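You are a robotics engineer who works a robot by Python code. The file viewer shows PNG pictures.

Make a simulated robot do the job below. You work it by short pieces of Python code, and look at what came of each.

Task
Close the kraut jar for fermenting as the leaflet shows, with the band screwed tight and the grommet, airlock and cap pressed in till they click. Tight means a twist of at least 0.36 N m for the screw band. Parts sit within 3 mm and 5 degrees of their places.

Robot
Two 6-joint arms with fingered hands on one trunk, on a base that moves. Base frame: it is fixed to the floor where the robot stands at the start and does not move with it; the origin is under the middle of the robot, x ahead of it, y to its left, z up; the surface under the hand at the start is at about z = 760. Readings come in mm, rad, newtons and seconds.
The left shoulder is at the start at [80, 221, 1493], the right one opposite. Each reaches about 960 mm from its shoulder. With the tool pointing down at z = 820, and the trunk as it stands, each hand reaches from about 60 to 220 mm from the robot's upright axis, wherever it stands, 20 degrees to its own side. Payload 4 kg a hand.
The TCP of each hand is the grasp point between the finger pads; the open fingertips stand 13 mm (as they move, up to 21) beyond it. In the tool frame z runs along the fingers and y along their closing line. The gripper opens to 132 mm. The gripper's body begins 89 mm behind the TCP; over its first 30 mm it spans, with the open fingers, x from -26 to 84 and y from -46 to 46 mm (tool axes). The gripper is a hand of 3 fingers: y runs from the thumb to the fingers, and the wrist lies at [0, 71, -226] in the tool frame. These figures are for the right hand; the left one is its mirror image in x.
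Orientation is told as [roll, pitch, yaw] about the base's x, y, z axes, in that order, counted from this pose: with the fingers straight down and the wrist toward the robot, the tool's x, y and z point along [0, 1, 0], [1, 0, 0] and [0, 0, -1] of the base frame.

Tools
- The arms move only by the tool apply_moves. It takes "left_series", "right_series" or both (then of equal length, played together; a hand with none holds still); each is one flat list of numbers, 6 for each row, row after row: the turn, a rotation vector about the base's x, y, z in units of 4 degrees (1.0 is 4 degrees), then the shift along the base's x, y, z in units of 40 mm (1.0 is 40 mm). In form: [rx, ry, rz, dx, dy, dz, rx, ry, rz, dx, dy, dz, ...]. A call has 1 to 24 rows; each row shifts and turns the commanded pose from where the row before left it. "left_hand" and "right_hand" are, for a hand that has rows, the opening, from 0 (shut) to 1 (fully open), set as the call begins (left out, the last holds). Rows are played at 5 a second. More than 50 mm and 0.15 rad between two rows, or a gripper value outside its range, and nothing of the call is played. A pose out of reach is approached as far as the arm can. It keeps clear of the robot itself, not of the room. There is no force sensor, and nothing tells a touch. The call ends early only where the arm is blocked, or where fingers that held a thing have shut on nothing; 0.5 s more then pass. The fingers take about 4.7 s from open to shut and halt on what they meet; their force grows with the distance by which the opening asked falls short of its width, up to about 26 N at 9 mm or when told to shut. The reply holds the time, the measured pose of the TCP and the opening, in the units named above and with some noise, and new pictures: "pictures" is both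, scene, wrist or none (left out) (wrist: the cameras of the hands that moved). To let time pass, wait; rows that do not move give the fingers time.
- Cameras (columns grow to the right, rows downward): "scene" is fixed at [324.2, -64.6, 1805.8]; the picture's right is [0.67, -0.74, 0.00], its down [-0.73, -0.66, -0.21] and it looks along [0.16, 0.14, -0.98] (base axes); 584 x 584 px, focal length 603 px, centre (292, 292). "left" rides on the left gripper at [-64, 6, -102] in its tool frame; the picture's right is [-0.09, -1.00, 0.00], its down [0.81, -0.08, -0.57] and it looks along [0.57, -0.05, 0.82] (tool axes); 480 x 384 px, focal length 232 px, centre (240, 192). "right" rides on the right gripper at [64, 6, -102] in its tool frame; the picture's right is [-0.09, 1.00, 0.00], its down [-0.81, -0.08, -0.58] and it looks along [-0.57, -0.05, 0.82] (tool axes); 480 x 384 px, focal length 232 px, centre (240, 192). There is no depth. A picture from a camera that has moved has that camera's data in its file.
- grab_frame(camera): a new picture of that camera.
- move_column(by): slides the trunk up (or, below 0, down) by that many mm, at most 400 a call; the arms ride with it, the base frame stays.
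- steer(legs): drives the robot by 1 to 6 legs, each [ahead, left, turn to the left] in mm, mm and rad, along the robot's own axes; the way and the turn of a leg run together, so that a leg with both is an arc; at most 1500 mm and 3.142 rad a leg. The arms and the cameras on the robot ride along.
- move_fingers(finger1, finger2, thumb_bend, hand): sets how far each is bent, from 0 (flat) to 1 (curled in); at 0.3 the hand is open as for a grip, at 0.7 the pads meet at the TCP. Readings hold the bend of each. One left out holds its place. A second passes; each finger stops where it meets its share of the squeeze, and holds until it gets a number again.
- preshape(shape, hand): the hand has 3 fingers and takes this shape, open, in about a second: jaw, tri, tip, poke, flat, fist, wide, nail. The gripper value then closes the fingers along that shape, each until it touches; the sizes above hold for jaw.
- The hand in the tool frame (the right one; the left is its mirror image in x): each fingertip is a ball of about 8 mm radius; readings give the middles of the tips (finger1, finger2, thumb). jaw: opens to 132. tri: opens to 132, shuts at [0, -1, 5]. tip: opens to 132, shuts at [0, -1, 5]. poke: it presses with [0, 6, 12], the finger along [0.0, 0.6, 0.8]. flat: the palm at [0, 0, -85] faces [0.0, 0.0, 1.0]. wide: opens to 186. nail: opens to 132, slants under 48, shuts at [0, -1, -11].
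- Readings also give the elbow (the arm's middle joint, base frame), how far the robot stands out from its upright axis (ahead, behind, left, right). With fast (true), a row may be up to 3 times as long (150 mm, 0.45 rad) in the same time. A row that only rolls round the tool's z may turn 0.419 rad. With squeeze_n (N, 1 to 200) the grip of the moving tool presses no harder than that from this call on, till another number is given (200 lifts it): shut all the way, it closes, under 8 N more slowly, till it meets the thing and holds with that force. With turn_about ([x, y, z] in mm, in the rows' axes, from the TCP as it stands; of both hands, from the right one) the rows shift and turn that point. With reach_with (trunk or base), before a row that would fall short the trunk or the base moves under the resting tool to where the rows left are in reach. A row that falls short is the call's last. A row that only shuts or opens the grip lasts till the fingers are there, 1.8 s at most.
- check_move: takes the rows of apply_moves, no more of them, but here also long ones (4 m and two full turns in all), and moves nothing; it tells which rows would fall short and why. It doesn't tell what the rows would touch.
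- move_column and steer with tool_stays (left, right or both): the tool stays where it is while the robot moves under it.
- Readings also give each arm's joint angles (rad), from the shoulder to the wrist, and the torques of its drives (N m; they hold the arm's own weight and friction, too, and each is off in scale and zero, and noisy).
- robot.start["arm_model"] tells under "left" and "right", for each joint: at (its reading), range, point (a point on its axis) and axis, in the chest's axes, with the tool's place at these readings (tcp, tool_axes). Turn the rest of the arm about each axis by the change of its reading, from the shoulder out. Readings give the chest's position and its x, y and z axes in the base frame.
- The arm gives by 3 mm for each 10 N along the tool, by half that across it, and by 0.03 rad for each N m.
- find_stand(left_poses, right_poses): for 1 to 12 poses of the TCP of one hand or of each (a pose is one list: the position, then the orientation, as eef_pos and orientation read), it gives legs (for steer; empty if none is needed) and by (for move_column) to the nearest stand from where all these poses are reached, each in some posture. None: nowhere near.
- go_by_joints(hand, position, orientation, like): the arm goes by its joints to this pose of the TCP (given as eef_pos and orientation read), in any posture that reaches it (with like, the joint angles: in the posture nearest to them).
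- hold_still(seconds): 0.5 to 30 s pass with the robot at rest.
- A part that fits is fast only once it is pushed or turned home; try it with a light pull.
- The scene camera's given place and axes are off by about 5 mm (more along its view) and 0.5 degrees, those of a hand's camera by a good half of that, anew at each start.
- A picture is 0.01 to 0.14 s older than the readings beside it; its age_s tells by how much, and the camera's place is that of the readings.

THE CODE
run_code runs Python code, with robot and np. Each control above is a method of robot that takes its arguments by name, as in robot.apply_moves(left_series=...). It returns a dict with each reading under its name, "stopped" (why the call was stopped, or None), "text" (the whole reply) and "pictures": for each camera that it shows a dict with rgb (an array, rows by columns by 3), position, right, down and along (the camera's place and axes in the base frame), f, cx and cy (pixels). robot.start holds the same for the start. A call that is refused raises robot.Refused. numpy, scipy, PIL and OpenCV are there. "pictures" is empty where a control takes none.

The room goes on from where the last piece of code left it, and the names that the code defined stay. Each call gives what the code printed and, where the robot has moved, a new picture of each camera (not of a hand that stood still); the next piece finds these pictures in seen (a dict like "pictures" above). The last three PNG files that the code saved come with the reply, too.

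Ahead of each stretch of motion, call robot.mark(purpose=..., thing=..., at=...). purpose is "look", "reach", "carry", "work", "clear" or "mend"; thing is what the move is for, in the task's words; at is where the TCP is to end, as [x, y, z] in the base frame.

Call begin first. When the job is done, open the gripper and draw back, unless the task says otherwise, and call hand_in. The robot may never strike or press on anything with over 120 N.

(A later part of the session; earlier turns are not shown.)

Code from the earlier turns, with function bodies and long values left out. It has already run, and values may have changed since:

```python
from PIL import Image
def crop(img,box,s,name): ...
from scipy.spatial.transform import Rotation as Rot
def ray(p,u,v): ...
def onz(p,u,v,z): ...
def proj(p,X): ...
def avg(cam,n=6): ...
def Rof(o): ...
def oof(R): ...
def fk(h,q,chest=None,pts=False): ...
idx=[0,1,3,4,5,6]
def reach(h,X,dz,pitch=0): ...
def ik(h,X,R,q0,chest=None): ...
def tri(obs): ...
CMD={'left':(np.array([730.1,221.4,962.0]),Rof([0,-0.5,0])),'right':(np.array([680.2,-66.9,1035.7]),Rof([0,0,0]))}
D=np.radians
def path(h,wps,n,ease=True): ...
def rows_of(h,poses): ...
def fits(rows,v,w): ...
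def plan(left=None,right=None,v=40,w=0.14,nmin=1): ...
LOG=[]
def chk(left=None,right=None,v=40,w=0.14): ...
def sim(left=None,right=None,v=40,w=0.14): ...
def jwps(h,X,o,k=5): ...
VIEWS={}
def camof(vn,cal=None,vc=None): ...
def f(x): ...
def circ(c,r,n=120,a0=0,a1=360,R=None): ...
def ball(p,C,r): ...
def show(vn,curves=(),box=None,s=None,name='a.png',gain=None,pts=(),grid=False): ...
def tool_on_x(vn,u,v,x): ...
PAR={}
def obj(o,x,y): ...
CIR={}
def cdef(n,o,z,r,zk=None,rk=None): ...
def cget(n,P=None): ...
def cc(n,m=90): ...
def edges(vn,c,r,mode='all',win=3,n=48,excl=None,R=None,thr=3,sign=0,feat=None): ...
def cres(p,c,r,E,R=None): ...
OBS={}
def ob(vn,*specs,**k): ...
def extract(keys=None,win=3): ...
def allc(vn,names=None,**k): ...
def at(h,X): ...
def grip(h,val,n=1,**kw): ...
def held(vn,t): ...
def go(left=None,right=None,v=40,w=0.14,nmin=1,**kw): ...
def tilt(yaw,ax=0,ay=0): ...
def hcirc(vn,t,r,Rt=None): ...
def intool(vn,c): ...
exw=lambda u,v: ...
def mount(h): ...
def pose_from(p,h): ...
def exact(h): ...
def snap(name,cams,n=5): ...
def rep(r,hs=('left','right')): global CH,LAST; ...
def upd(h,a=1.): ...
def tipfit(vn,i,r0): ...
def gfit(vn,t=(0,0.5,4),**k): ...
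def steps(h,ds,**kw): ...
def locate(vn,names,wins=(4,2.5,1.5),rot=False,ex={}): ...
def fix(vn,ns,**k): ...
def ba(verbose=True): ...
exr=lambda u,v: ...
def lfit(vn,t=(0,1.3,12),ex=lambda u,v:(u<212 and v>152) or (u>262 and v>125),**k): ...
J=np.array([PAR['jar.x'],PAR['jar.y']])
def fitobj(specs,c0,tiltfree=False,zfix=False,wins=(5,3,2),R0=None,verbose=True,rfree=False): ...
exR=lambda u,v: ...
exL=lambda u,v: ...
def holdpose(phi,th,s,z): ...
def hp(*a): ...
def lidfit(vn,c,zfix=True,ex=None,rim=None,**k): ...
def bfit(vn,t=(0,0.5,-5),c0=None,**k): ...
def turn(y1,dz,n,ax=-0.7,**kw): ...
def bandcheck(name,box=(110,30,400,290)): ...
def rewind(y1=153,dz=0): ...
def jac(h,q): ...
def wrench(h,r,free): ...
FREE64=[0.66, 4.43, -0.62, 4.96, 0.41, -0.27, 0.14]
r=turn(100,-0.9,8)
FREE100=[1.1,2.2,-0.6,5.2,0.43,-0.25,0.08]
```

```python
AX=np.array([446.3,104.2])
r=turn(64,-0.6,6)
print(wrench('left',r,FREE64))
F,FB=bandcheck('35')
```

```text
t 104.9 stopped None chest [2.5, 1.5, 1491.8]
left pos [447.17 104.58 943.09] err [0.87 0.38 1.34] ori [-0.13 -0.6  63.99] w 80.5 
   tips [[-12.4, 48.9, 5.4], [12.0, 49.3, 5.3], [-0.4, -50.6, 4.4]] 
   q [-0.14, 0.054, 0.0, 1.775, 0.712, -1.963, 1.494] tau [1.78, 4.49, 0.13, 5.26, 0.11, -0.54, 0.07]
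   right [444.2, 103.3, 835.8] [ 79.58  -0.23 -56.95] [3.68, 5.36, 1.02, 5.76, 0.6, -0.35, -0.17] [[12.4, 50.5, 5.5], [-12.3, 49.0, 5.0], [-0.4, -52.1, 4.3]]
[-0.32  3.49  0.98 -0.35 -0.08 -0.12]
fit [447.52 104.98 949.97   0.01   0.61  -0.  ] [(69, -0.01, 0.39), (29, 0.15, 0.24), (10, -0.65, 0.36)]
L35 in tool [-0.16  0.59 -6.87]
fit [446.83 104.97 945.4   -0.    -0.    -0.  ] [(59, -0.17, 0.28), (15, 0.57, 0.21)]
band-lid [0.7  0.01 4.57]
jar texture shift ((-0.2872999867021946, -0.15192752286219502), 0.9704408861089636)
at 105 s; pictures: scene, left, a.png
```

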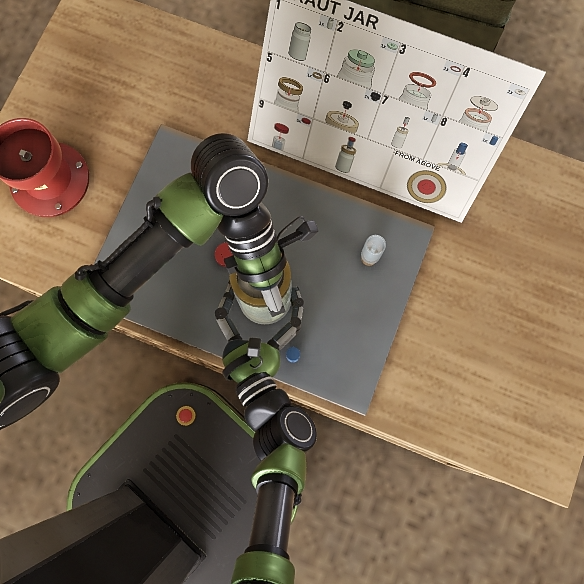

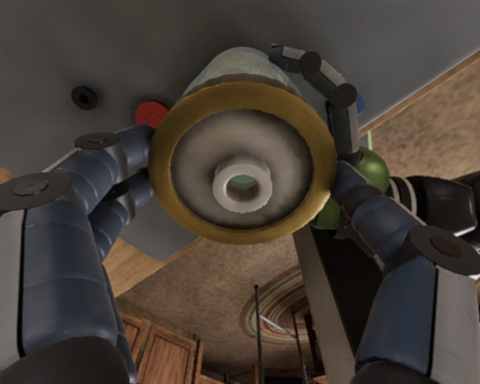

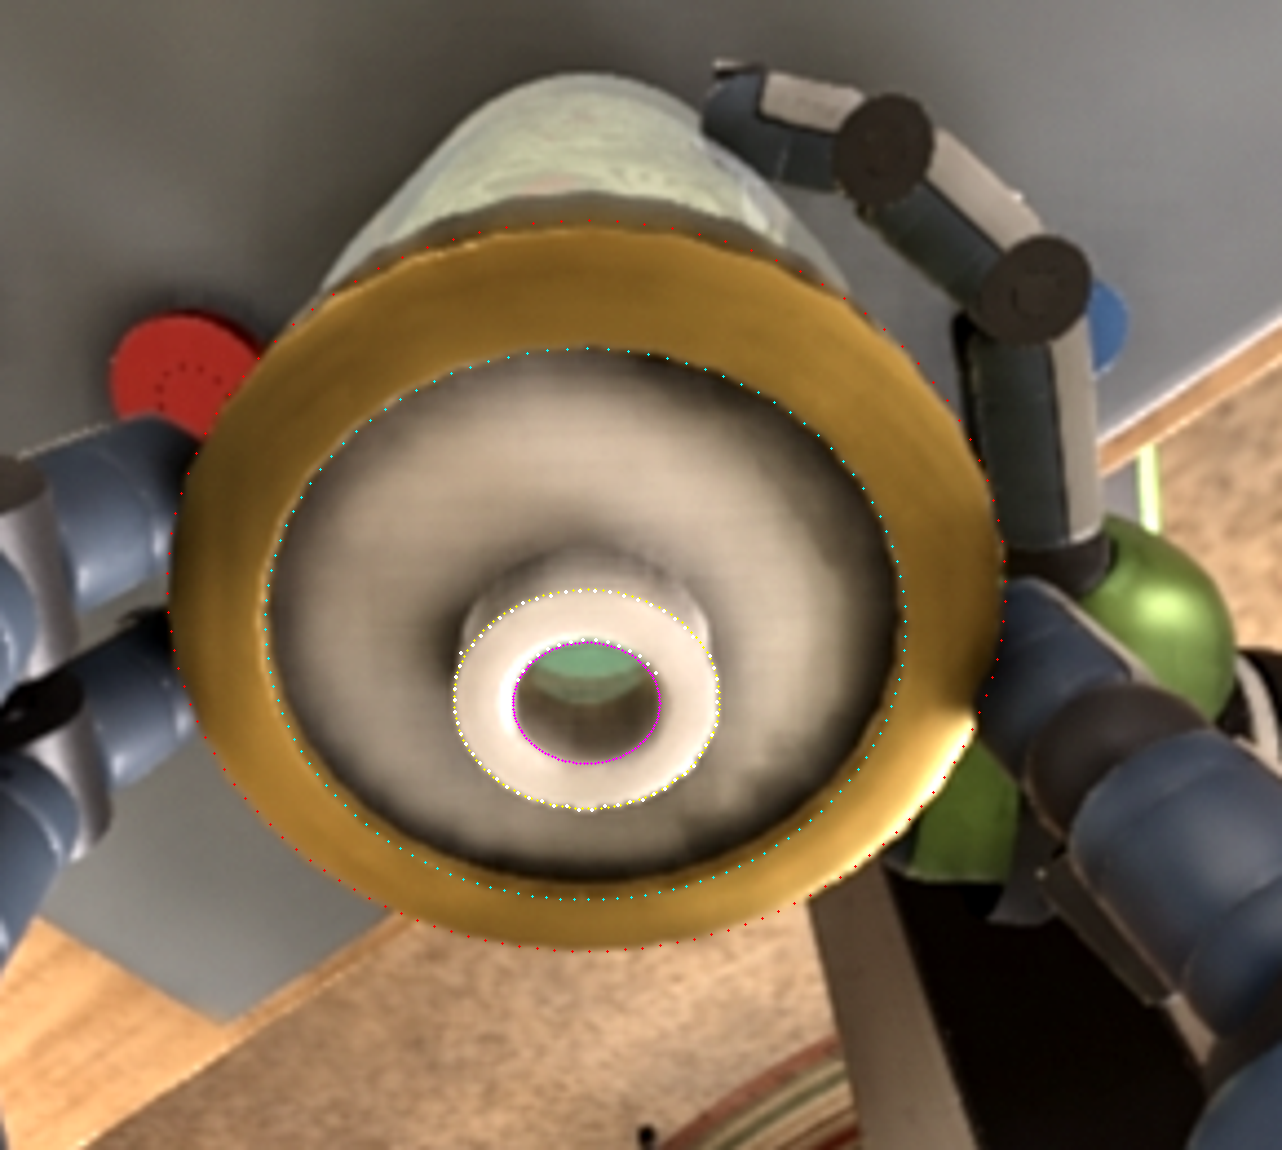

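```python
rewind(153,0)
r=grip('left',0.0,squeeze_n=13)
snap('36a',['left'])
r=turn(108,-0.7,7)
print(wrench('left',r,FREE100))
F,FB=bandcheck('36')
```

```text
t 109.1 stopped None chest [2.9, 0.1, 1492.3]
left pos [447.32 104.37 944.16] err [1.02 0.17 2.41] ori [  0.27  -0.47 153.13] w 103.0 
   tips [[-12.7, 57.7, 6.6], [12.2, 59.1, 4.7], [0.6, -59.6, 3.8]] 
   q [-0.271, -0.164, 0.0, 2.004, 0.141, -1.162, 2.932] tau [0.47, 1.47, -0.32, 5.17, -0.06, 0.02, 0.05]
t 110.8 stopped None chest [3.3, -0.0, 1492.3]
left pos [447.16 105.1  942.95] err [0.86 0.9  1.2 ] ori [  0.17  -0.48 153.01] w 81.8 
   tips [[-12.3, 49.0, 5.4], [12.3, 49.1, 4.7], [-0.4, -50.2, 4.2]] 
   q [-0.271, -0.164, 0.0, 2.002, 0.14, -1.161, 2.93] tau [0.65, 0.46, -0.06, 5.35, -0.04, -0.25, 0.06]
t 112.6 stopped None chest [2.9, -0.4, 1492.3]
left pos [447.43 105.56 942.66] err [1.13 1.36 1.61] ori [ -0.07  -0.75 107.7 ] w 81.4 
   tips [[-11.6, 49.1, 5.8], [12.3, 49.1, 4.7], [-0.4, -50.2, 4.2]] 
   q [-0.148, -0.077, 0.0, 1.915, 0.606, -1.504, 2.091] tau [3.67, 2.41, -0.58, 5.4, -0.27, -0.36, -0.08]
   right [443.9, 103.0, 835.7] [ 79.53  -0.06 -56.95] [4.26, 6.35, -0.18, 5.29, 0.71, -0.67, -0.24] [[11.8, 50.0, 3.8], [-12.3, 49.0, 5.0], [-0.4, -52.1, 4.3]]
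[ 1.08  7.19  0.67 -0.87  0.18 -0.19]
fit [447.76 106.05 949.45  -0.37   1.35   0.  ] [(70, 0.0, 0.27), (28, 0.1, 0.24), (10, -0.18, 0.24)]
L36 in tool [-0.48  0.46 -6.79]
fit [446.84 106.17 945.4   -0.     0.    -0.  ] [(60, -0.02, 0.21), (16, 0.65, 0.13)]
band-lid [ 0.93 -0.12  4.05]
jar texture shift ((-0.7826303359057505, 0.6849538108962747), 0.9827688563311542)
at 113 s; pictures: scene, left, a.png
```

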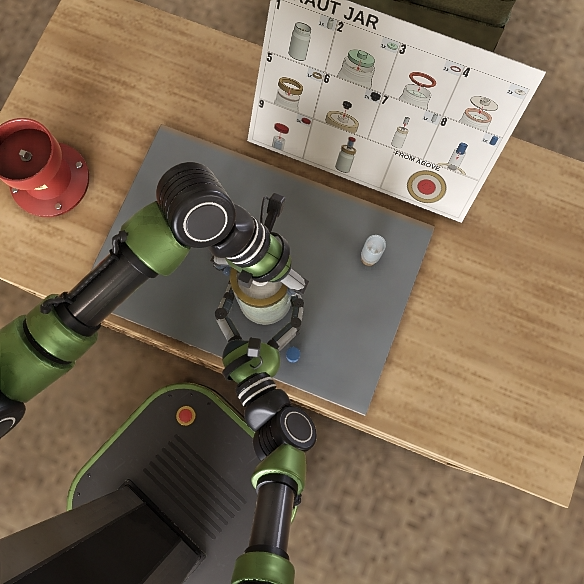

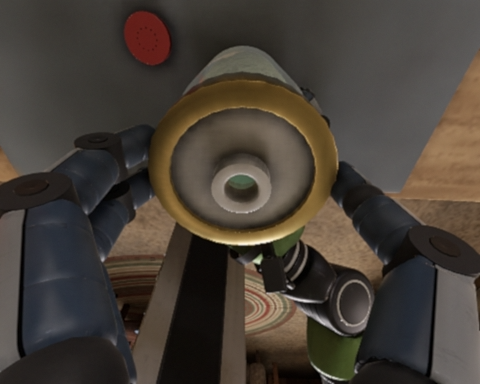

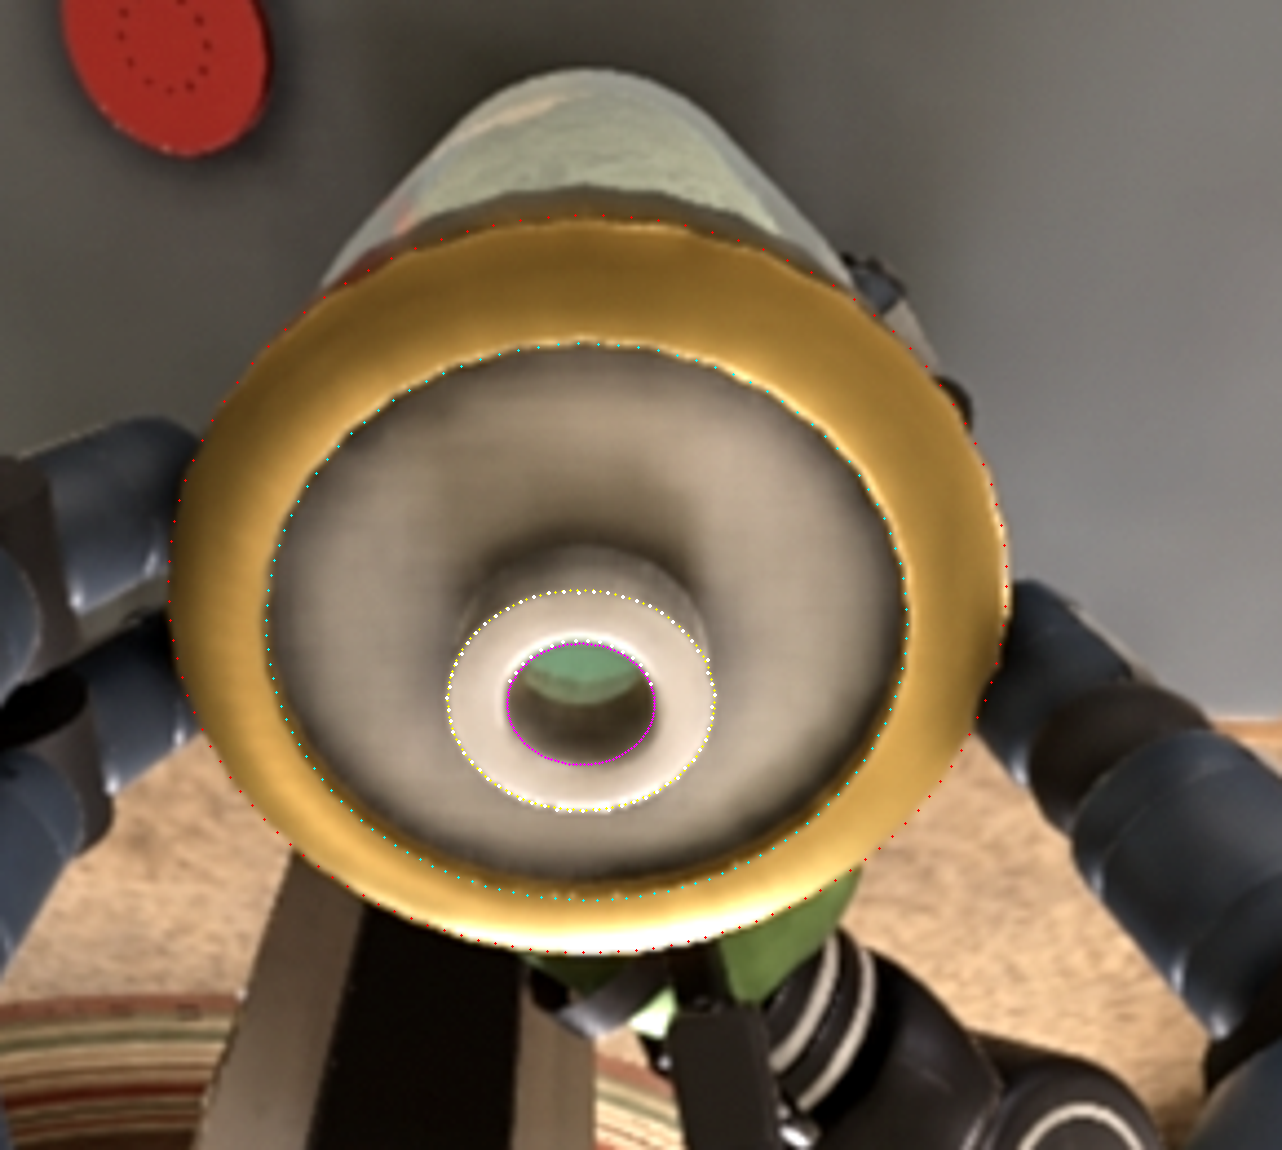

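```python
r=turn(64,-0.4,8)
print(wrench('left',r,FREE64))
F,FB=bandcheck('37')
```

```text
t 114.6 stopped None chest [3.4, -0.1, 1492.3]
left pos [447.57 103.94 941.91] err [ 1.27 -0.26  1.26] ori [-0.13 -0.48 63.75] w 81.4 
   tips [[-11.6, 49.1, 5.8], [12.3, 49.1, 4.7], [-0.4, -50.2, 4.2]] 
   q [-0.14, 0.054, 0.0, 1.768, 0.712, -1.965, 1.485] tau [1.78, 5.6, -0.8, 6.0, -0.06, -0.38, -0.1]
   right [444.3, 103.3, 835.7] [ 79.53  -0.06 -56.95] [3.82, 5.45, 0.35, 5.1, 0.52, -0.73, -0.32] [[11.8, 50.0, 3.8], [-12.3, 49.0, 5.0], [-0.4, -52.1, 4.3]]
[ 0.46  3.5   2.42 -0.12 -0.26 -0.21]
fit [449.03 104.26 949.53  -1.02   0.66  -0.  ] [(69, 0.01, 0.43), (27, 0.15, 0.59), (7, -1.13, 0.81)]
L37 in tool [-1.19  1.   -7.62]
fit [447.43 103.98 945.4   -0.     0.    -0.  ] [(59, -0.03, 0.31), (15, 0.72, 0.16)]
band-lid [1.6  0.28 4.13]
jar texture shift ((-0.6044375874285635, 0.3310241319575198), 0.9835431890134458)
at 115 s; pictures: scene, left, a.png
```

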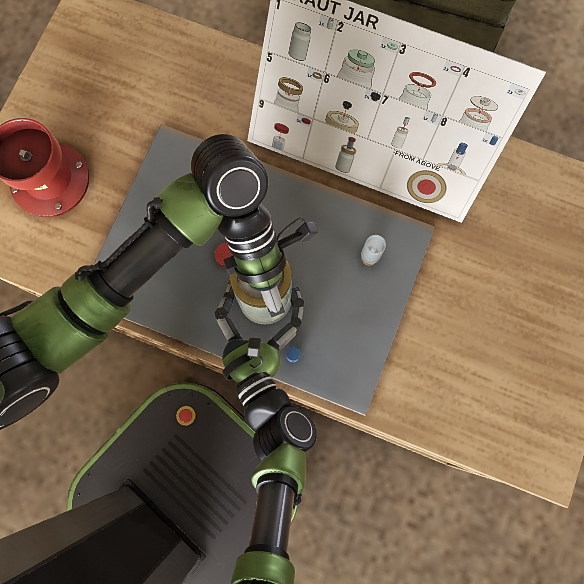

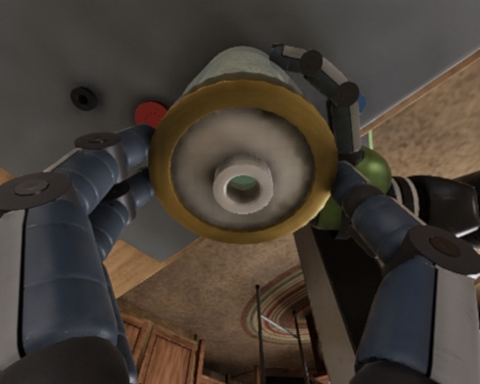

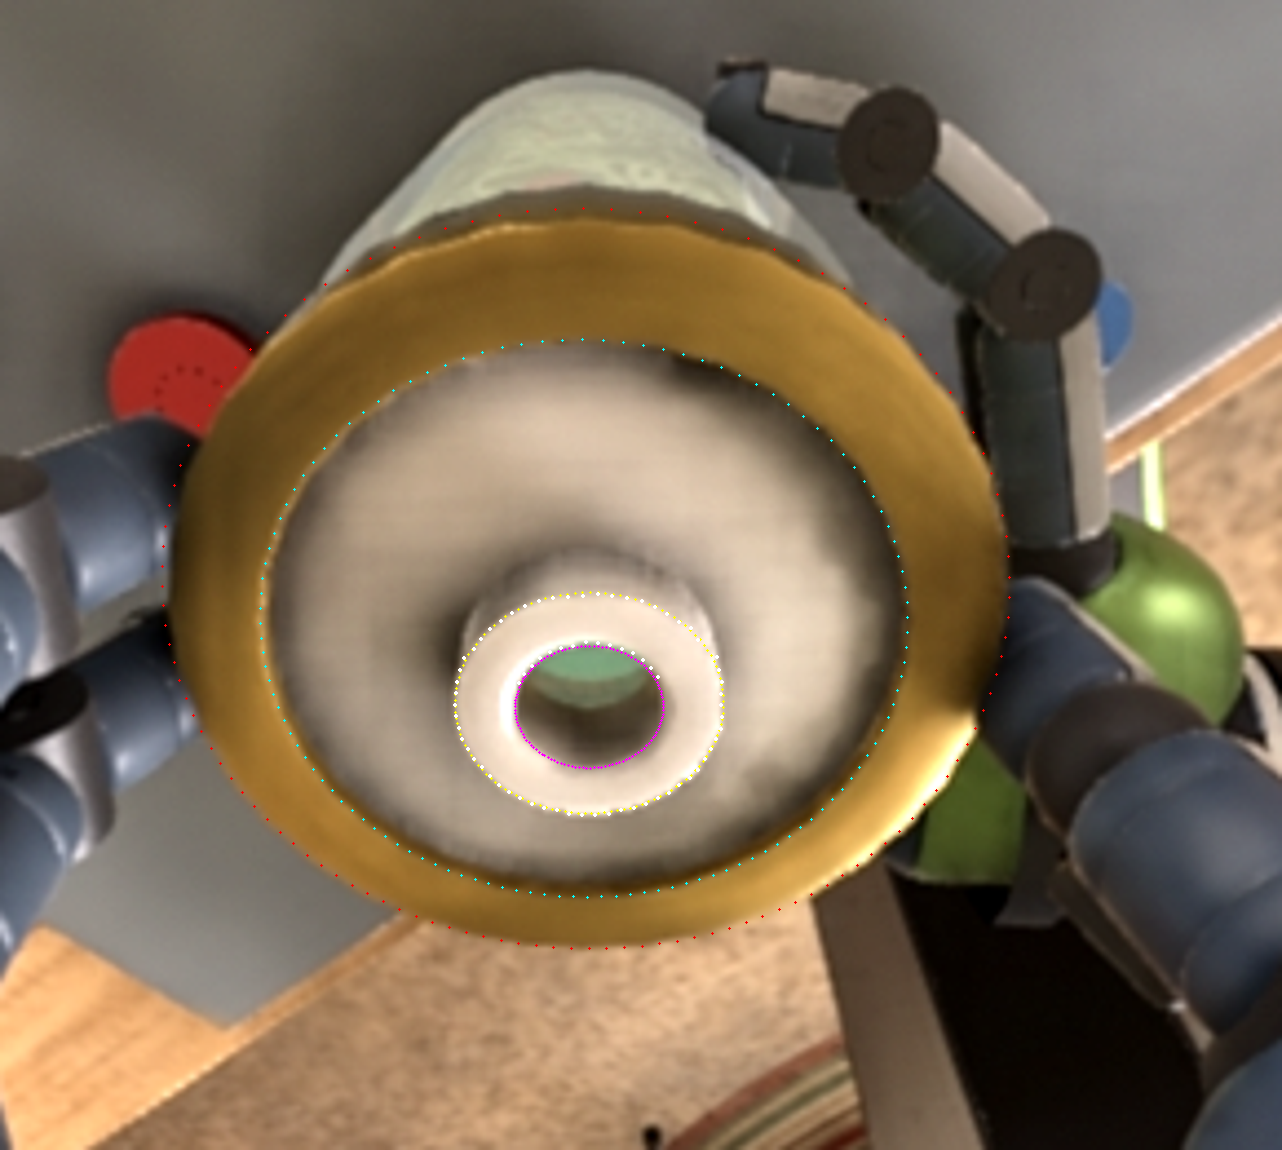

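```python
rewind(153,0)
r=grip('left',0.0,squeeze_n=14)
snap('38a',['left'])
r=turn(115,-0.3,7)
print(wrench('left',r,FREE100))
F,FB=bandcheck('38')
```

```text
t 118.8 stopped None chest [3.0, 0.1, 1492.3]
left pos [446.76 105.21 941.98] err [0.46 1.01 1.33] ori [  0.11  -0.53 153.05] w 101.1 
   tips [[-11.6, 57.6, 5.8], [11.3, 59.4, 5.2], [-0.1, -59.7, 4.0]] 
   q [-0.271, -0.164, 0.0, 2.0, 0.141, -1.159, 2.932] tau [0.79, 1.23, -0.3, 4.98, -0.19, -0.01, 0.07]
t 120.3 stopped None chest [3.3, 0.1, 1492.3]
left pos [449.37 105.34 941.15] err [3.07 1.14 0.5 ] ori [  0.09  -0.56 152.88] w 81.3 
   tips [[-11.6, 50.3, 5.2], [12.4, 51.5, 5.1], [0.2, -48.6, 3.4]] 
   q [-0.269, -0.161, 0.0, 1.995, 0.141, -1.159, 2.929] tau [1.05, 1.34, -0.41, 5.85, 0.0, -0.12, 0.05]
t 122.2 stopped None chest [1.6, -0.4, 1492.0]
left pos [445.83 103.28 941.4 ] err [-0.47 -0.92  1.05] ori [ -0.05  -0.55 116.23] w 81.3 
   tips [[-11.8, 50.0, 6.1], [11.8, 49.2, 5.1], [0.2, -49.5, 4.1]] 
   q [-0.166, -0.101, 0.0, 1.937, 0.548, -1.415, 2.225] tau [1.7, 2.36, -0.67, 5.64, 0.08, -0.55, -0.83]
   right [446.0, 101.3, 836.0] [ 79.41  -0.11 -58.21] [3.25, 7.24, -0.45, 5.93, 0.41, -1.04, -0.46] [[11.8, 50.0, 3.8], [-12.0, 49.4, 4.0], [-0.4, -52.1, 4.3]]
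[-0.07  4.1   0.61 -0.36 -0.28 -0.89]
fit [446.09 103.84 947.8   -0.42   1.16   0.  ] [(69, 0.0, 0.31), (28, 0.09, 0.28), (9, -0.23, 0.27)]
L38 in tool [-0.49  0.44 -6.4 ]
fit [445.7  104.27 945.4    0.    -0.    -0.  ] [(60, -0.35, 0.28), (16, 0.5, 0.1)]
band-lid [ 0.39 -0.44  2.4 ]
jar texture shift ((-7.093469496960907, 1.779166176274174), 0.8037155785384001)
at 122 s; pictures: scene, left, a.png
```

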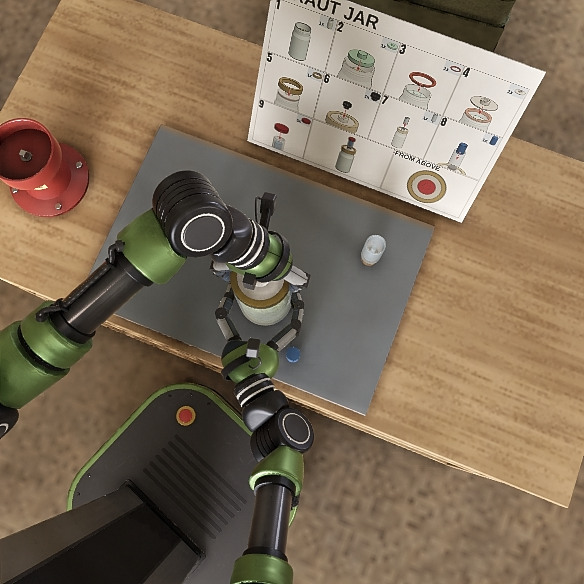

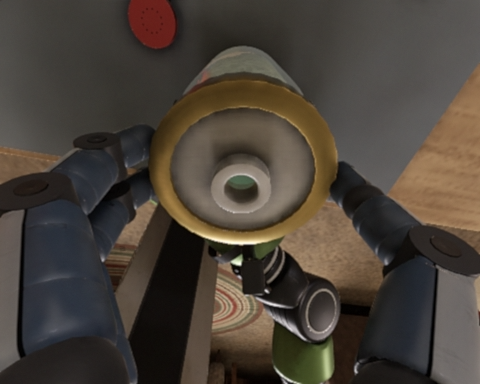

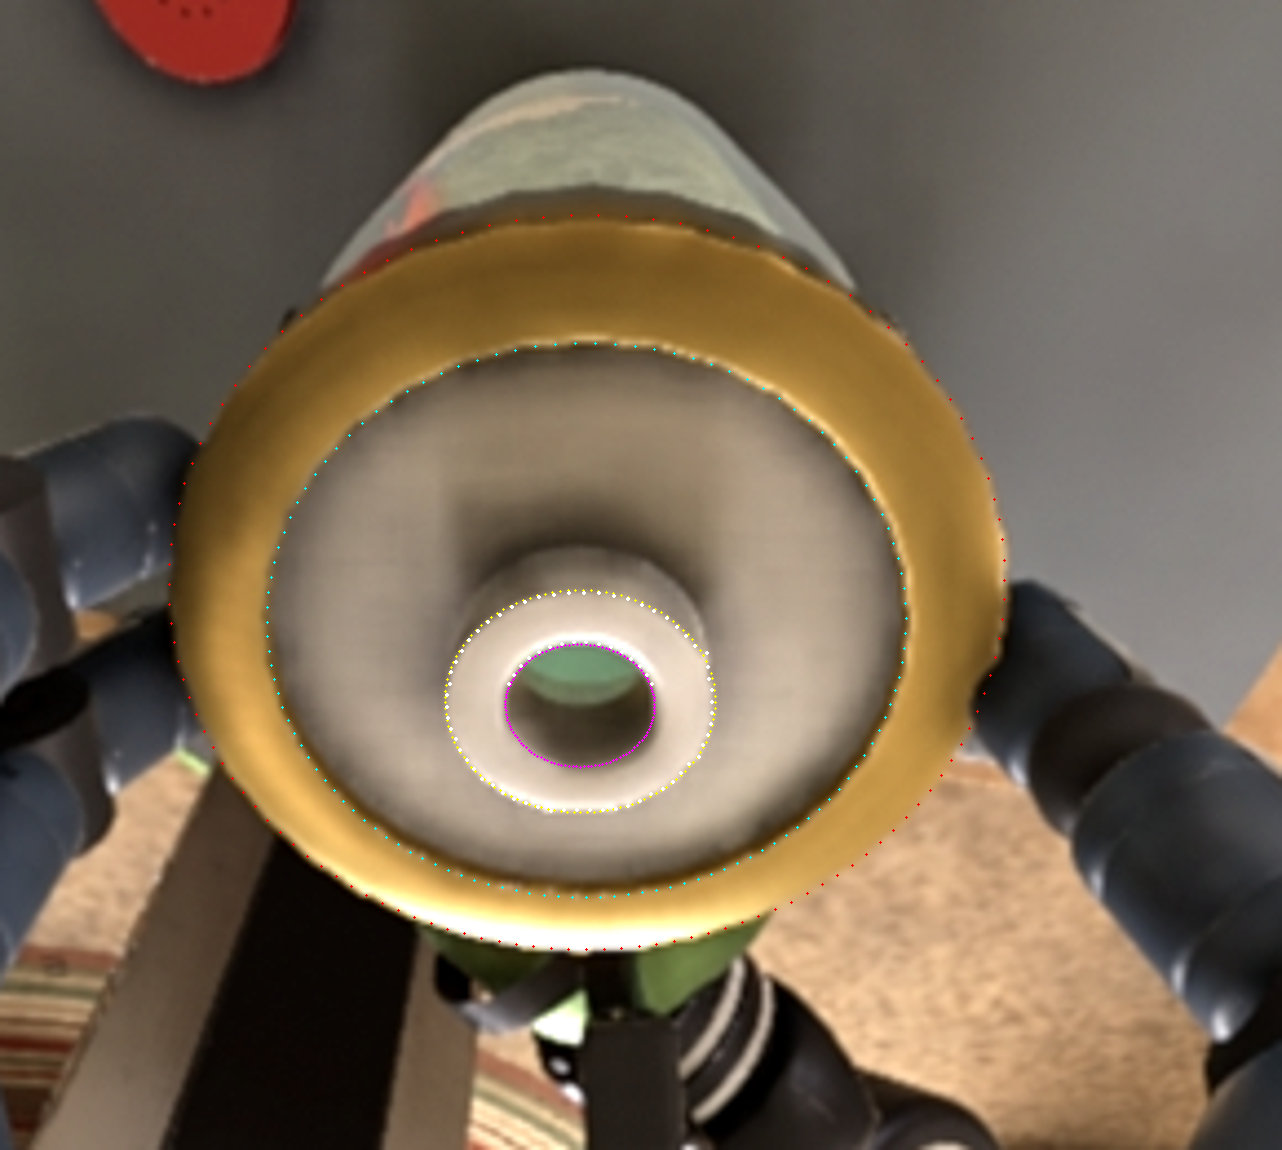

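```python
def handpts(h,w):
    s=1 if h=='right' else -1; y=w/2+8; P=[]
    for t in np.linspace(0,1,5):
        for x,sg in ((12,1),(-12,1),(0,-1)):
            P.append((x,sg*(y+(38+.3*y-y)*t),5-56*t,10)); P.append((x,sg*(38+.3*y+(30-38-.3*y)*t),-51-40*t,12))
    P+=[(0,0,-120,42),(0,20,-160,48),(0,71,-226,65),(75*s,6,-108,24)]
    return np.array(P)
def clear(h,poses,w,cyls):
    H=handpts(h,w); out={}
    for n,(c,r,zt) in cyls.items():
        ds=[]
        for X,R in poses:
            Q=X+H[:,:3]@R.T; dr=np.linalg.norm(Q[:,:2]-c,axis=1)-r; dz=Q[:,2]-zt
            ds.append(int((np.where((dr>0)&(dz>0),np.hypot(dr,dz),np.maximum(dr,dz))-H[:,3]).min()))
        out[n]=ds
    return out
A0=np.array([PAR['air.x'],PAR['air.y']]); FL=np.array([PAR['flo.x'],PAR['flo.y']]); GR=np.array([PAR['grom.x'],PAR['grom.y']])
CY=dict(jar=(J,47,950),flo=(FL,12,806),air=(A0,17,858))
c=CMD['left'][0]
YG=tilt(110,-1.5); RG=Rof(D(YG))
lw=[(c+[0,0,36],tilt(115,-.7)),((478,190,975),YG),((503,255,900),YG),(at('left',(*GR,825)),YG)]
rw=[hp(34,12,-55,852),hp(38,28,-75,930),((440,-10,1000),(38,0,-70)),((540,-20,1000),(12,0,-98)),(at('right',(615,14,975)),(0,0,-115))]
PS,RW=plan(lw,rw,v=38,w=.12)
print(clear('right',PS['right'],120,CY)); print(clear('left',PS['left'],100,CY))
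sim(right=rw,v=38,w=.12)
chk(lw,rw,v=38,w=.12)
```

```text
{'jar': [11, 21, 28, 31, 34, 33, 26, 27, 33, 37, 36, 36, 36, 40, 48, 61, 78, 95, 114, 134, 141], 'flo': [17, 24, 40, 69, 97, 117, 138, 159, 177, 184, 185, 187, 191, 196, 205, 214, 220, 221, 221, 221, 223], 'air': [123, 143, 152, 161, 172, 179, 187, 195, 202, 204, 201, 196, 188, 174, 160, 148, 138, 127, 117, 110, 109]}
{'jar': [1, 5, 13, 11, 10, 9, 9, 9, 12, 17, 25, 37, 47, 56, 61, 64, 67, 69, 71, 72, 72], 'flo': [144, 159, 168, 170, 174, 182, 191, 202, 211, 217, 221, 224, 225, 225, 225, 223, 221, 220, 218, 217, 217], 'air': [154, 164, 170, 169, 169, 170, 173, 177, 181, 183, 184, 184, 184, 185, 185, 185, 185, 186, 187, 188, 188]}
right [433.55  95.23 837.  ] [ 79.8    0.   -56.82] [-0.59 -0.11  0.    1.03  2.07 -0.82 -0.67] 0.0
right [410.84  79.45 845.91] [ 78.64   0.   -56.28] [-0.57 -0.21  0.    1.17  2.   -0.8  -0.58] 0.0
right [400.85  70.77 864.27] [ 75.7    0.   -55.14] [-0.54 -0.29  0.    1.34  1.82 -0.79 -0.37] 0.0
right [395.06  66.2  895.96] [ 69.46   0.   -53.25] [-0.51 -0.36  0.    1.58  1.52 -0.82  0.01] 0.0
right [392.53  61.08 925.33] [ 62.85   0.   -52.03] [-0.48 -0.39  0.    1.77  1.26 -0.91  0.35] 0.0
right [394.61  50.77 945.11] [ 57.7    0.   -52.86] [-0.46 -0.4   0.    1.89  1.12 -0.99  0.57] 0.0
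right [401.72  34.72 964.29] [ 52.8    0.   -55.71] [-0.43 -0.4   0.    1.99  1.   -1.07  0.78] 0.0
right [412.24  16.81 981.12] [ 48.09  -0.   -59.83] [-0.4  -0.38  0.    2.07  0.9  -1.14  0.96] 0.0
right [424.53   0.96 993.6 ] [ 43.55   0.   -64.49] [-0.37 -0.35  0.    2.12  0.82 -1.2   1.14] 0.0
right [436.95  -8.9  999.7 ] [ 39.13  -0.   -68.96] [-0.37 -0.3   0.    2.14  0.74 -1.26  1.29] 0.0
right [ 448.89  -12.02 1000.  ] [ 34.82  -0.   -72.91] [-0.37 -0.24  0.    2.12  0.69 -1.3   1.43] 0.0
right [ 462.05  -14.43 1000.  ] [ 30.6    0.   -76.99] [-0.37 -0.18  0.    2.09  0.64 -1.34  1.56] 0.0
right [ 476.47  -16.45 1000.  ] [ 26.49   0.   -81.22] [-0.37 -0.11  0.    2.05  0.6  -1.38  1.67] 0.0
right [ 492.02  -18.05 1000.  ] [ 22.48   0.   -85.57] [-0.36 -0.05  0.    2.    0.57 -1.41  1.78] 0.0
right [ 508.61  -19.19 1000.  ] [ 18.59   0.   -90.02] [-0.35  0.02  0.    1.94  0.55 -1.43  1.88] 0.0
right [ 526.13  -19.85 1000.  ] [ 14.8    0.   -94.54] [-0.34  0.1   0.    1.87  0.54 -1.45  1.97] 0.0
right [544.53 -19.75 999.81] [ 11.13   0.   -99.1 ] [-0.33  0.17  0.    1.79  0.53 -1.45  2.06] 0.0
right [565.01 -14.05 995.4 ] [   7.61    0.   -103.78] [-0.32  0.24  0.    1.68  0.52 -1.43  2.14] 0.0
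right [587.58  -2.94 986.92] [   4.22    0.   -108.59] [-0.32  0.32  0.    1.55  0.51 -1.38  2.22] 0.0
right [607.93   8.68 978.23] [   1.44    0.   -112.77] [-0.33  0.39  0.    1.41  0.51 -1.32  2.28] 0.0
right [619.   15.  973.6] [   0.    0. -115.] [-0.33  0.43  0.    1.34  0.51 -1.29  2.31] 0.0
21 every row is in reach
left fingertips at the last pose, as now bent (base frame): [[502.0, 314.0, 823.0], [479.0, 306.0, 824.0], [524.0, 217.0, 822.0]]
right fingertips at the last pose, as now bent (base frame): [[604.0, -37.0, 971.0], [583.0, -26.0, 971.0], [636.0, 60.0, 971.0]]
at 122 s; pictures: scene
```

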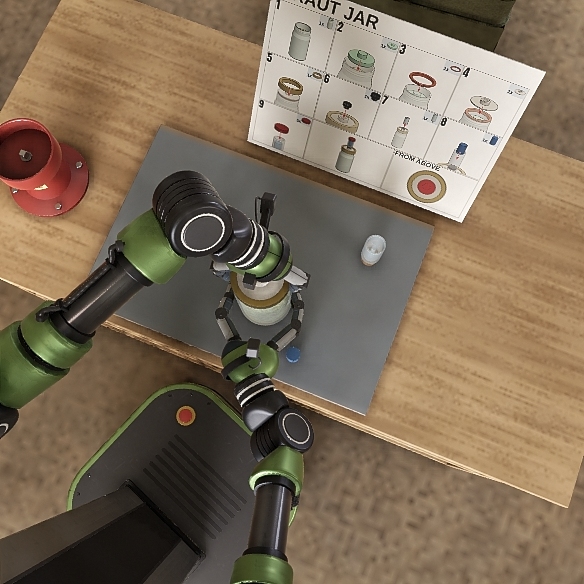

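```python
robot.mark(purpose='clear',thing='screw band and jar',at=[447,107,985])
XL,RLc=CMD['left']; XR,RRc=CMD['right']; back=-np.array([np.cos(D(33)),np.sin(D(33)),-.18])
PL=[(XL+[0,0,z],RLc) for z in (0,0,0,0,10,28,45)]; PR=[(XR+back*s,RRc) for s in (0,0,0,0,5,18,35)]
r=robot.apply_moves(left_series=rows_of('left',PL),right_series=rows_of('right',PR),left_hand=0.8,right_hand=0.9)
CMD['left']=PL[-1];CMD['right']=PR[-1];rep(r); assert not r['stopped']
robot.mark(purpose='reach',thing='grommet (left hand), airlock (right hand)',at=[*GR,789])
lw=[((482,200,975),YG),((503,255,900),YG),(at('left',(*GR,822)),YG)]
rw=[hp(35,15,-62,865),hp(38,28,-75,930),((440,-10,1000),(38,0,-70)),((540,-20,1000),(12,0,-98)),(at('right',(615,14,975)),(0,0,-115))]
r=go(left=lw,right=rw,v=38,w=.125,left_hand=0.3)
S39,L39,R39=snap('39',['scene','left','right'])
show('L39',[cc('gromT'),cc('gromH'),cc('capT')],box=(150,90,340,230),gain=.7,grid=True)
show('R39',[cc('airT'),circ([446,104.5,948],44.8),circ([446,104.5,955.7],13.9)],name='b.png')
```

```text
t 125.0 stopped None chest [1.6, -0.3, 1492.0]
left pos [446.49 106.27 986.01] err [0.19 2.07 0.66] ori [ -0.12  -0.63 114.98] w 106.6 
   tips [[-12.4, 61.9, 5.9], [11.5, 61.4, 5.0], [-0.7, -62.2, 4.6]] 
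   q [-0.157, -0.072, 0.0, 2.04, 0.553, -1.541, 2.269] tau [1.26, 2.05, -0.46, 5.46, 0.21, -0.26, 0.17]
right pos [415.61  85.41 843.32] err [-3.56 -0.88  2.42] ori [ 79.6   -0.16 -56.93] w 118.8 
   tips [[11.9, 67.9, 4.9], [-12.8, 67.2, 5.5], [-0.3, -68.3, 3.7]] 
   q [-0.588, -0.18, 0.0, 1.121, 2.056, -0.799, -0.651] tau [3.48, 4.49, 1.22, 5.58, 0.74, -0.77, -0.31]
t 129.4 stopped None chest [3.5, 1.3, 1491.6]
left pos [506.41 265.1  824.33] err [0.16 1.2  2.03] ori [ -0.05  -1.42 109.82] w 40.2 
   tips [[-11.8, 27.4, 4.8], [11.4, 26.2, 5.4], [-0.2, -28.6, 4.0]] 
   q [0.253, 0.106, 0.0, 1.367, 0.679, -1.433, 1.581] tau [0.71, 4.4, -0.49, 5.16, 0.42, -0.3, 0.06]
right pos [613.33  13.06 973.14] err [-5.67 -1.94 -0.46] ori [  -0.23   -0.18 -114.92] w 118.8 
   tips [[11.9, 67.9, 4.9], [-12.8, 67.2, 5.5], [-0.3, -68.3, 3.7]] 
   q [-0.326, 0.415, 0.0, 1.37, 0.504, -1.3, 2.318] tau [2.95, 17.18, 0.16, 7.12, 0.36, 0.35, -0.02]
at 129 s; pictures: scene, right, left, a.png, b.png
```

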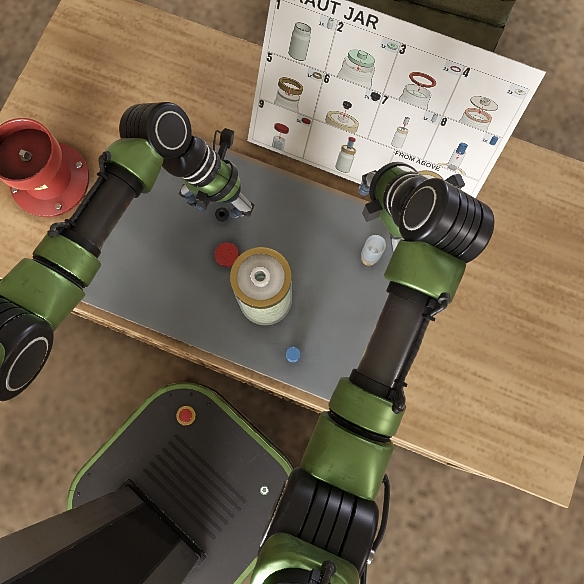

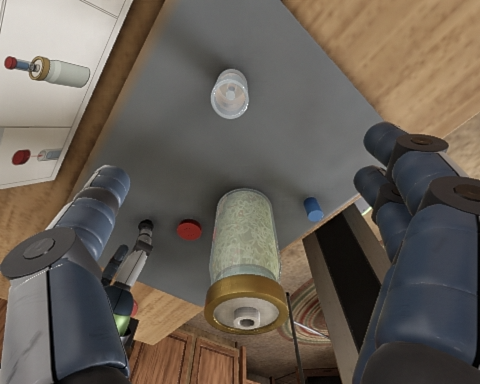

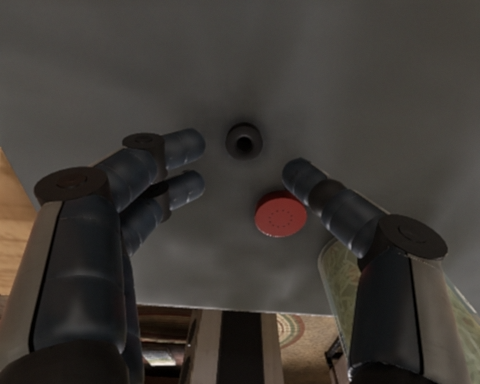

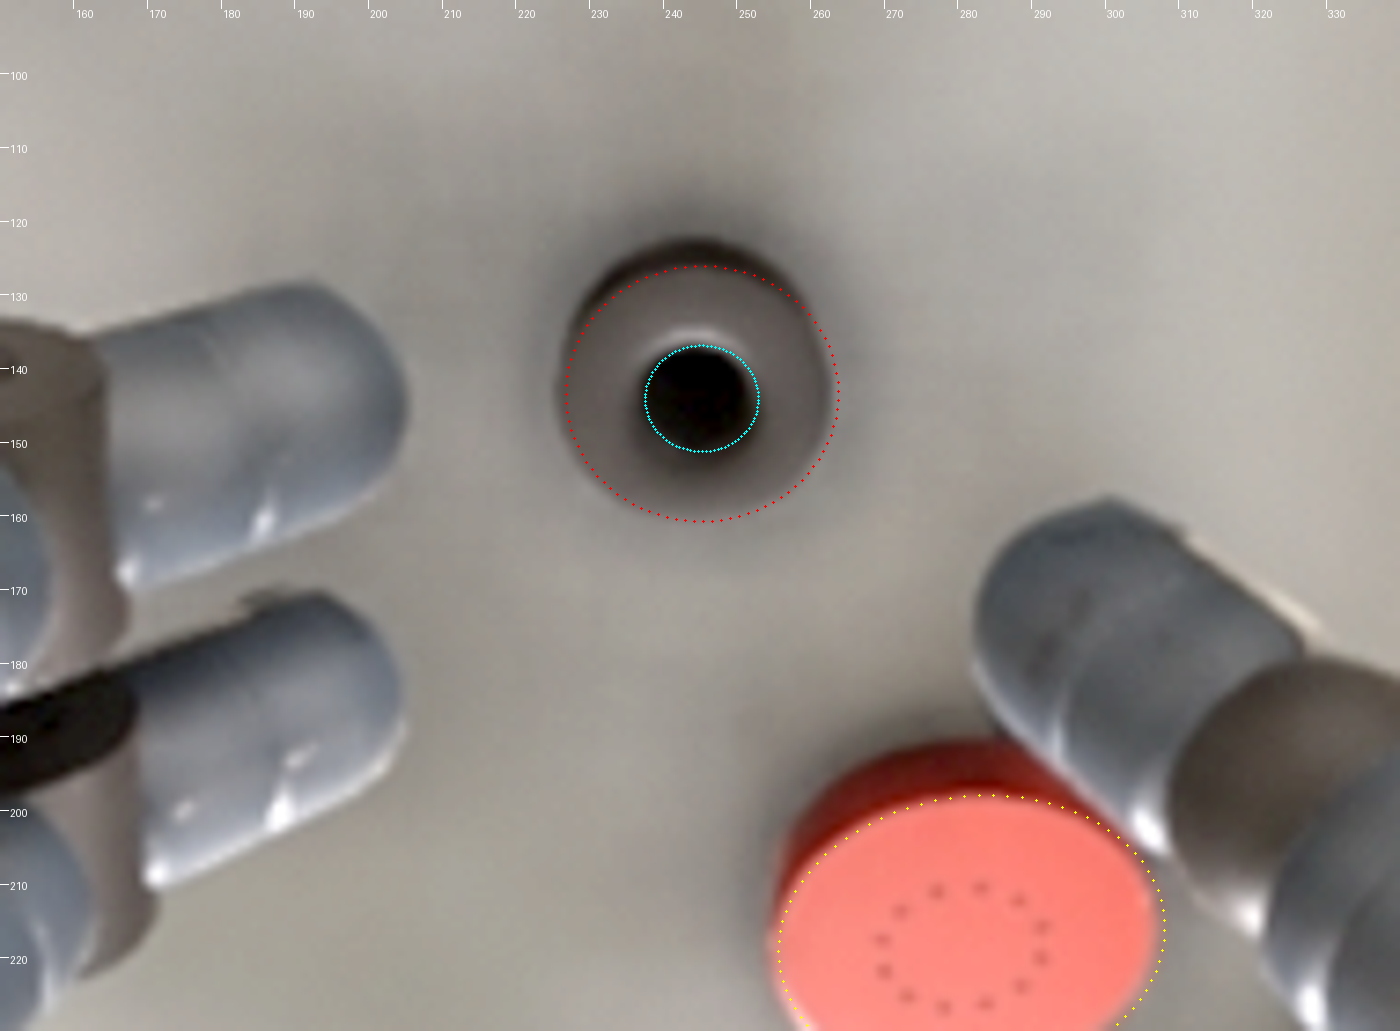

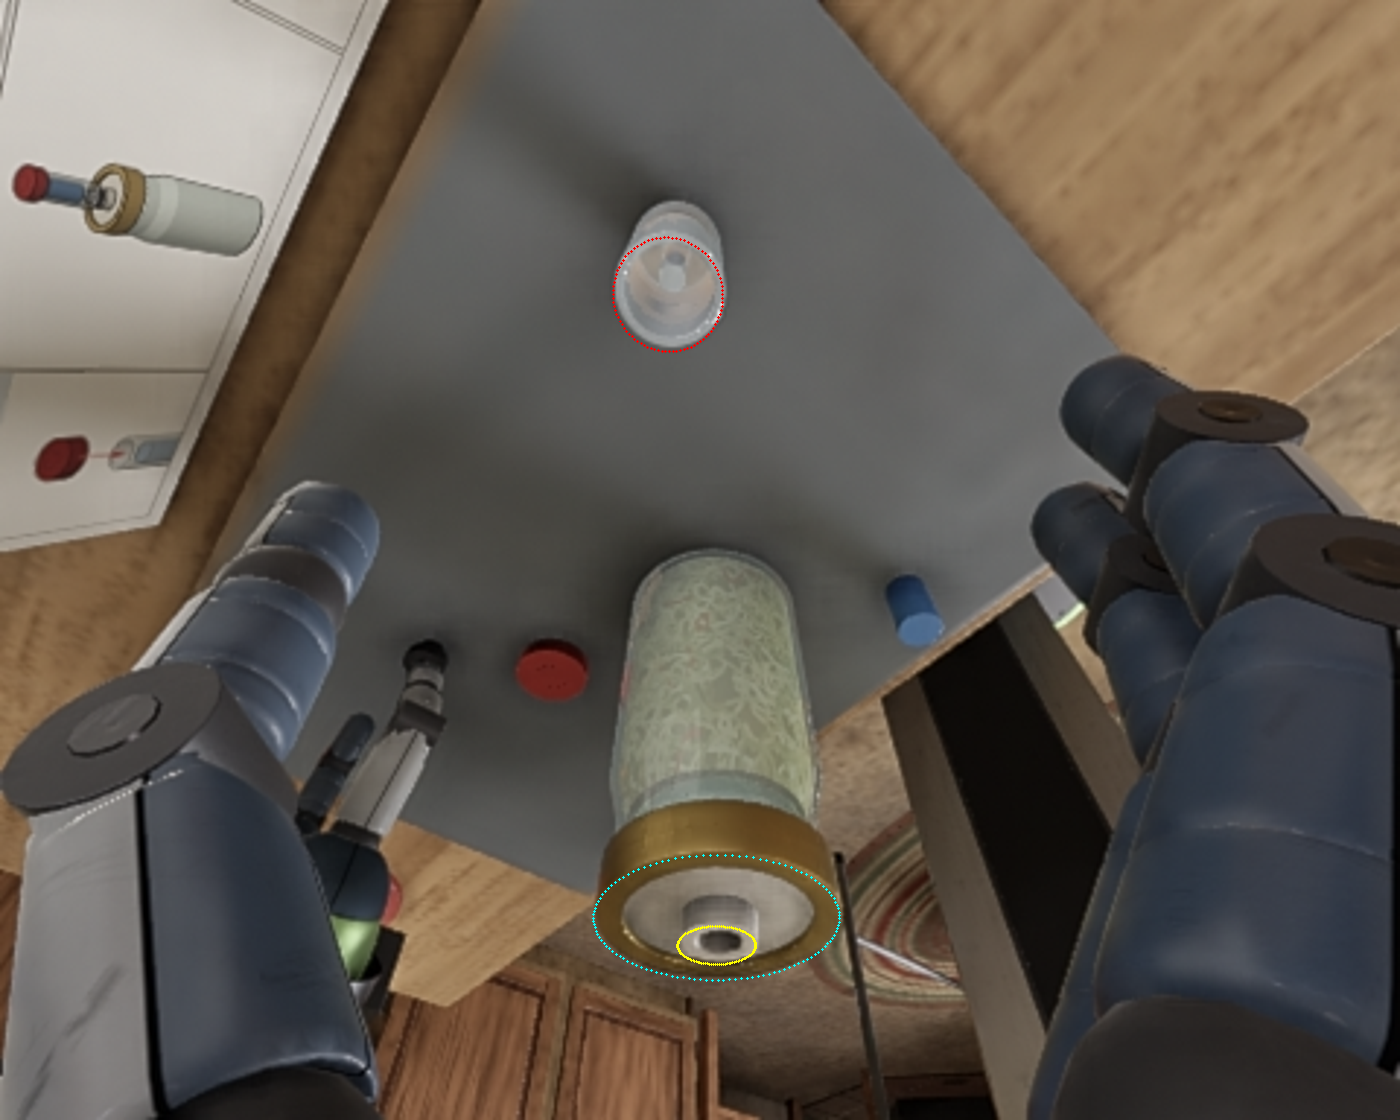

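```python
for k in list(OBS):
    if k[0] in ('L3','L5') or k[1].startswith('knob'): OBS.pop(k)
cdef('gromB','grom',780,None,None,'gromT.r'); cdef('capB','cap',773,None,None,'capT.r'); CIR['gromH']=('grom.x','grom.y','gromH.z','gromH.r'); PAR['gromH.z']=786
ob('L39','gromT','gromB:near',thr=1,win=1.8); ob('L39','gromH:near',win=1.8); ob('L39','capT','capB:near',excl=lambda u,v:u>284 and v<208)
ob('L24','gromT','gromH:near',thr=1,win=2); ob('L24','bandT:far','bandI:near')
ob('R22','capT'); ob('R22','gromT:far',win=2)
for v in ('S1','L1','L19'): OBS.pop((v,'gromH'))
obj('b2',446.5,104.3);cdef('b2T','b2',947.5,44.9);cdef('b2I','b2',948,None,None,'bandI.r')
obj('l2',446,104.3);cdef('l2T','l2',955.5,None,None,'bossT.r');cdef('l2H','l2',None,None,'l2T.z','lidH.r')
fix('R39',['airT:far','capT','floT']);fix('R24',['floT']);fix('L39',['capT'])
ob('R39','airT:far','capT','floT','b2T:far','b2I:near');ob('R39','l2T:far','l2H:near',win=2)
ob('S39','b2T:far','b2I');ob('S39','l2H',win=1.5)
ob('R24','floT')
sel=lambda v,n:v[1:] in('39','24','22')
extract(sel,win=2.5);ba(False);extract(sel,win=1.8);ba()
for v in('L39','R39'): print(v,VIEWS[v]['X']-VIEWS[v]['cmd'][0])
allc('L39',['gromT','gromB','gromH','capT','capB'],box=(200,110,330,245),gain=.7)
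allc('R39',['b2T','b2I','l2T','l2H'],box=(190,265,300,345),name='b.png')
a=show('R24',[cc('gromT'),cc('gromB'),circ([*GR,771.5],6)],box=(150,95,195,135),gain=.6,name=None,s=15)
b=show('L0',box=(170,20,215,70),gain=.5,name=None,s=14).rotate(-90,expand=True)
im=Image.new('RGB',(1400,700));im.paste(a,(0,0));im.paste(b,(690,0));im.save('c.png')
```

```text
R39 true pos [612.31  14.6  973.1 ] true err [-6.69 -0.4  -0.5 ] shift [-1.03  1.55 -0.04]
R24 true pos [384.97  63.03 853.81] true err [-3.75 -0.51  4.59] shift [ 0.06 -0.01  2.97]
L39 true pos [507.14 264.47 824.49] true err [0.89 0.57 2.19] shift [ 0.73 -0.63  0.16]
scene [ 1.13 -1.09 -2.53 -5.12  1.55  2.12]
left [-1.37  1.75  2.84 -4.75 -2.3   3.34]
right [ 1.02  1.52  3.18  1.13 -8.71 -2.58]
{'L1': [-0.3, -0.6, -0.0, 0.5, -0.3, -0.7], 'L10': [-0.1, 0.9, 0.5, -1.5, -0.7, 0.4], 'L11': [-0.2, 0.2, 0.1, 0.3, 0.2, -0.2], 'L18': [-0.1, 1.2, -0.2, -0.6, -0.0, 0.0], 'L19': [-0.0, -0.1, 0.5, 0.1, 0.1, 0.3], 'L2': [-0.5, 0.0, -0.0, -0.0, -0.4, -0.1], 'L24': [1.0, 0.6, -0.1, -0.5, 0.6, 0.4], 'L39': [0.3, -0.3, -0.1, 0.3, 0.3, -0.1], 'L9': [-0.1, -0.3, -0.1, 0.1, -0.2, 0.4], 'R0': [0.2, 0.0, -0.1, 0.1, -0.3, 0.2], 'R1': [-0.2, 0.3, 0.3, -0.4, 0.1, -0.3], 'R18': [-0.3, -0.5, 0.1, 0.6, -0.3, 0.4], 'R19': [0.5, -1.1, -0.2, 0.9, 0.3, 0.1], 'R22': [-0.1, 0.3, -0.0, -0.3, -0.2, -0.2], 'R24': [0.3, -0.3, -0.2, 0.1, 0.3, -0.2], 'R39': [-0.3, 0.7, 0.3, -0.7, -0.7, -0.4]}
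air.x=624.9(0.4), air.y=18.2(0.4), airT.r=16.8(0.3), airT.z=856.1(0.7), b2.x=446.2(0.5), b2.y=103.8(0.5), b2I.z=947.2(0.7), b2T.r=45.0(0.5), b2T.z=948.0(0.8), band.x=587.2(0.3), band.y=186.4(0.3), bandI.r=34.5(0.1), bandT.r=45.1(0.1), bandT.z=790.5(0.6), bossB.z=778.8(1.1), bossT.r=14.0(0.1), bossT.z=788.6(0.7), cap.x=459.1(0.4), cap.y=209.0(0.3), capB.z=771.4(0.9), capT.r=21.2(0.1), capT.z=781.9(0.6), flo.x=405.1(0.5), flo.y=2.7(0.4), floT.r=11.4(0.1), floT.z=804.3(0.6), g2.x=447.1(0.5), g2.y=106.1(0.4), g2T.z=941.4(0.6), gask.x=499.1(0.5), gask.y=382.2(0.5), gaskI.r=32.8(0.1), gaskT.r=41.1(0.2), gaskT.z=778.9(0.9), grom.x=507.1(0.4), grom.y=265.0(0.3), gromB.z=779.8(1.2), gromH.r=4.8(0.3), gromH.z=785.9(1.1), gromT.r=11.8(0.1), gromT.z=786.7(0.8), jar.x=447.2(0.4), jar.y=105.2(0.4), jarI.r=37.3(0.4), jarI.z=938.0(0.6), jarT.r=41.1(0.3), jarT.z=938.7(0.7), l2.x=445.1(0.6), l2.y=103.9(0.5), l2T.z=954.8(0.6), lid.x=484.1(0.4), lid.y=-63.7(0.4), lidH.r=7.9(0.1), lidT.r=41.4(0.1), lidT.z=778.1(0.7), mat=771.3(1.1), mc.x=411.8(1.2), mc.y=-155.3(0.9), mc.z=767.6(2.4), mc2.x=226.8(1.5), mc2.y=350.5(1.0), mc2.z=769.6(1.5), wt.x=291.1(0.7), wt.y=285.5(0.5), wtB.z=773.6(1.3), wtT.r=34.1(0.4), wtT.z=782.9(1.5)
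L1/wtT n21 -0.03/0.73; L1/jarT n23 0.01/0.79; R1/jarT n10 -0.61/0.65; L10/jarI n11 0.11/0.67; L1/jarI n15 0.13/0.80; S1/jarI n16 -0.19/0.92; L19/airT n22 -0.04/0.64; L19/g2T n14 0.35/1.09; L19/g2I n15 -0.02/0.62; R18/g2T n8 0.47/0.29; L2/tip0 n2 -0.51/0.05; L3/tip2 n2 -0.99/0.57; L6/tip2 n2 0.45/0.55; R19/tip0 n2 0.69/1.28; R19/tip1 n2 -0.99/1.29
L39 [0.57 1.1  1.9 ]
R39 [-6.14 -1.32 -0.35]
at 129 s; pictures: a.png, b.png, c.png
```

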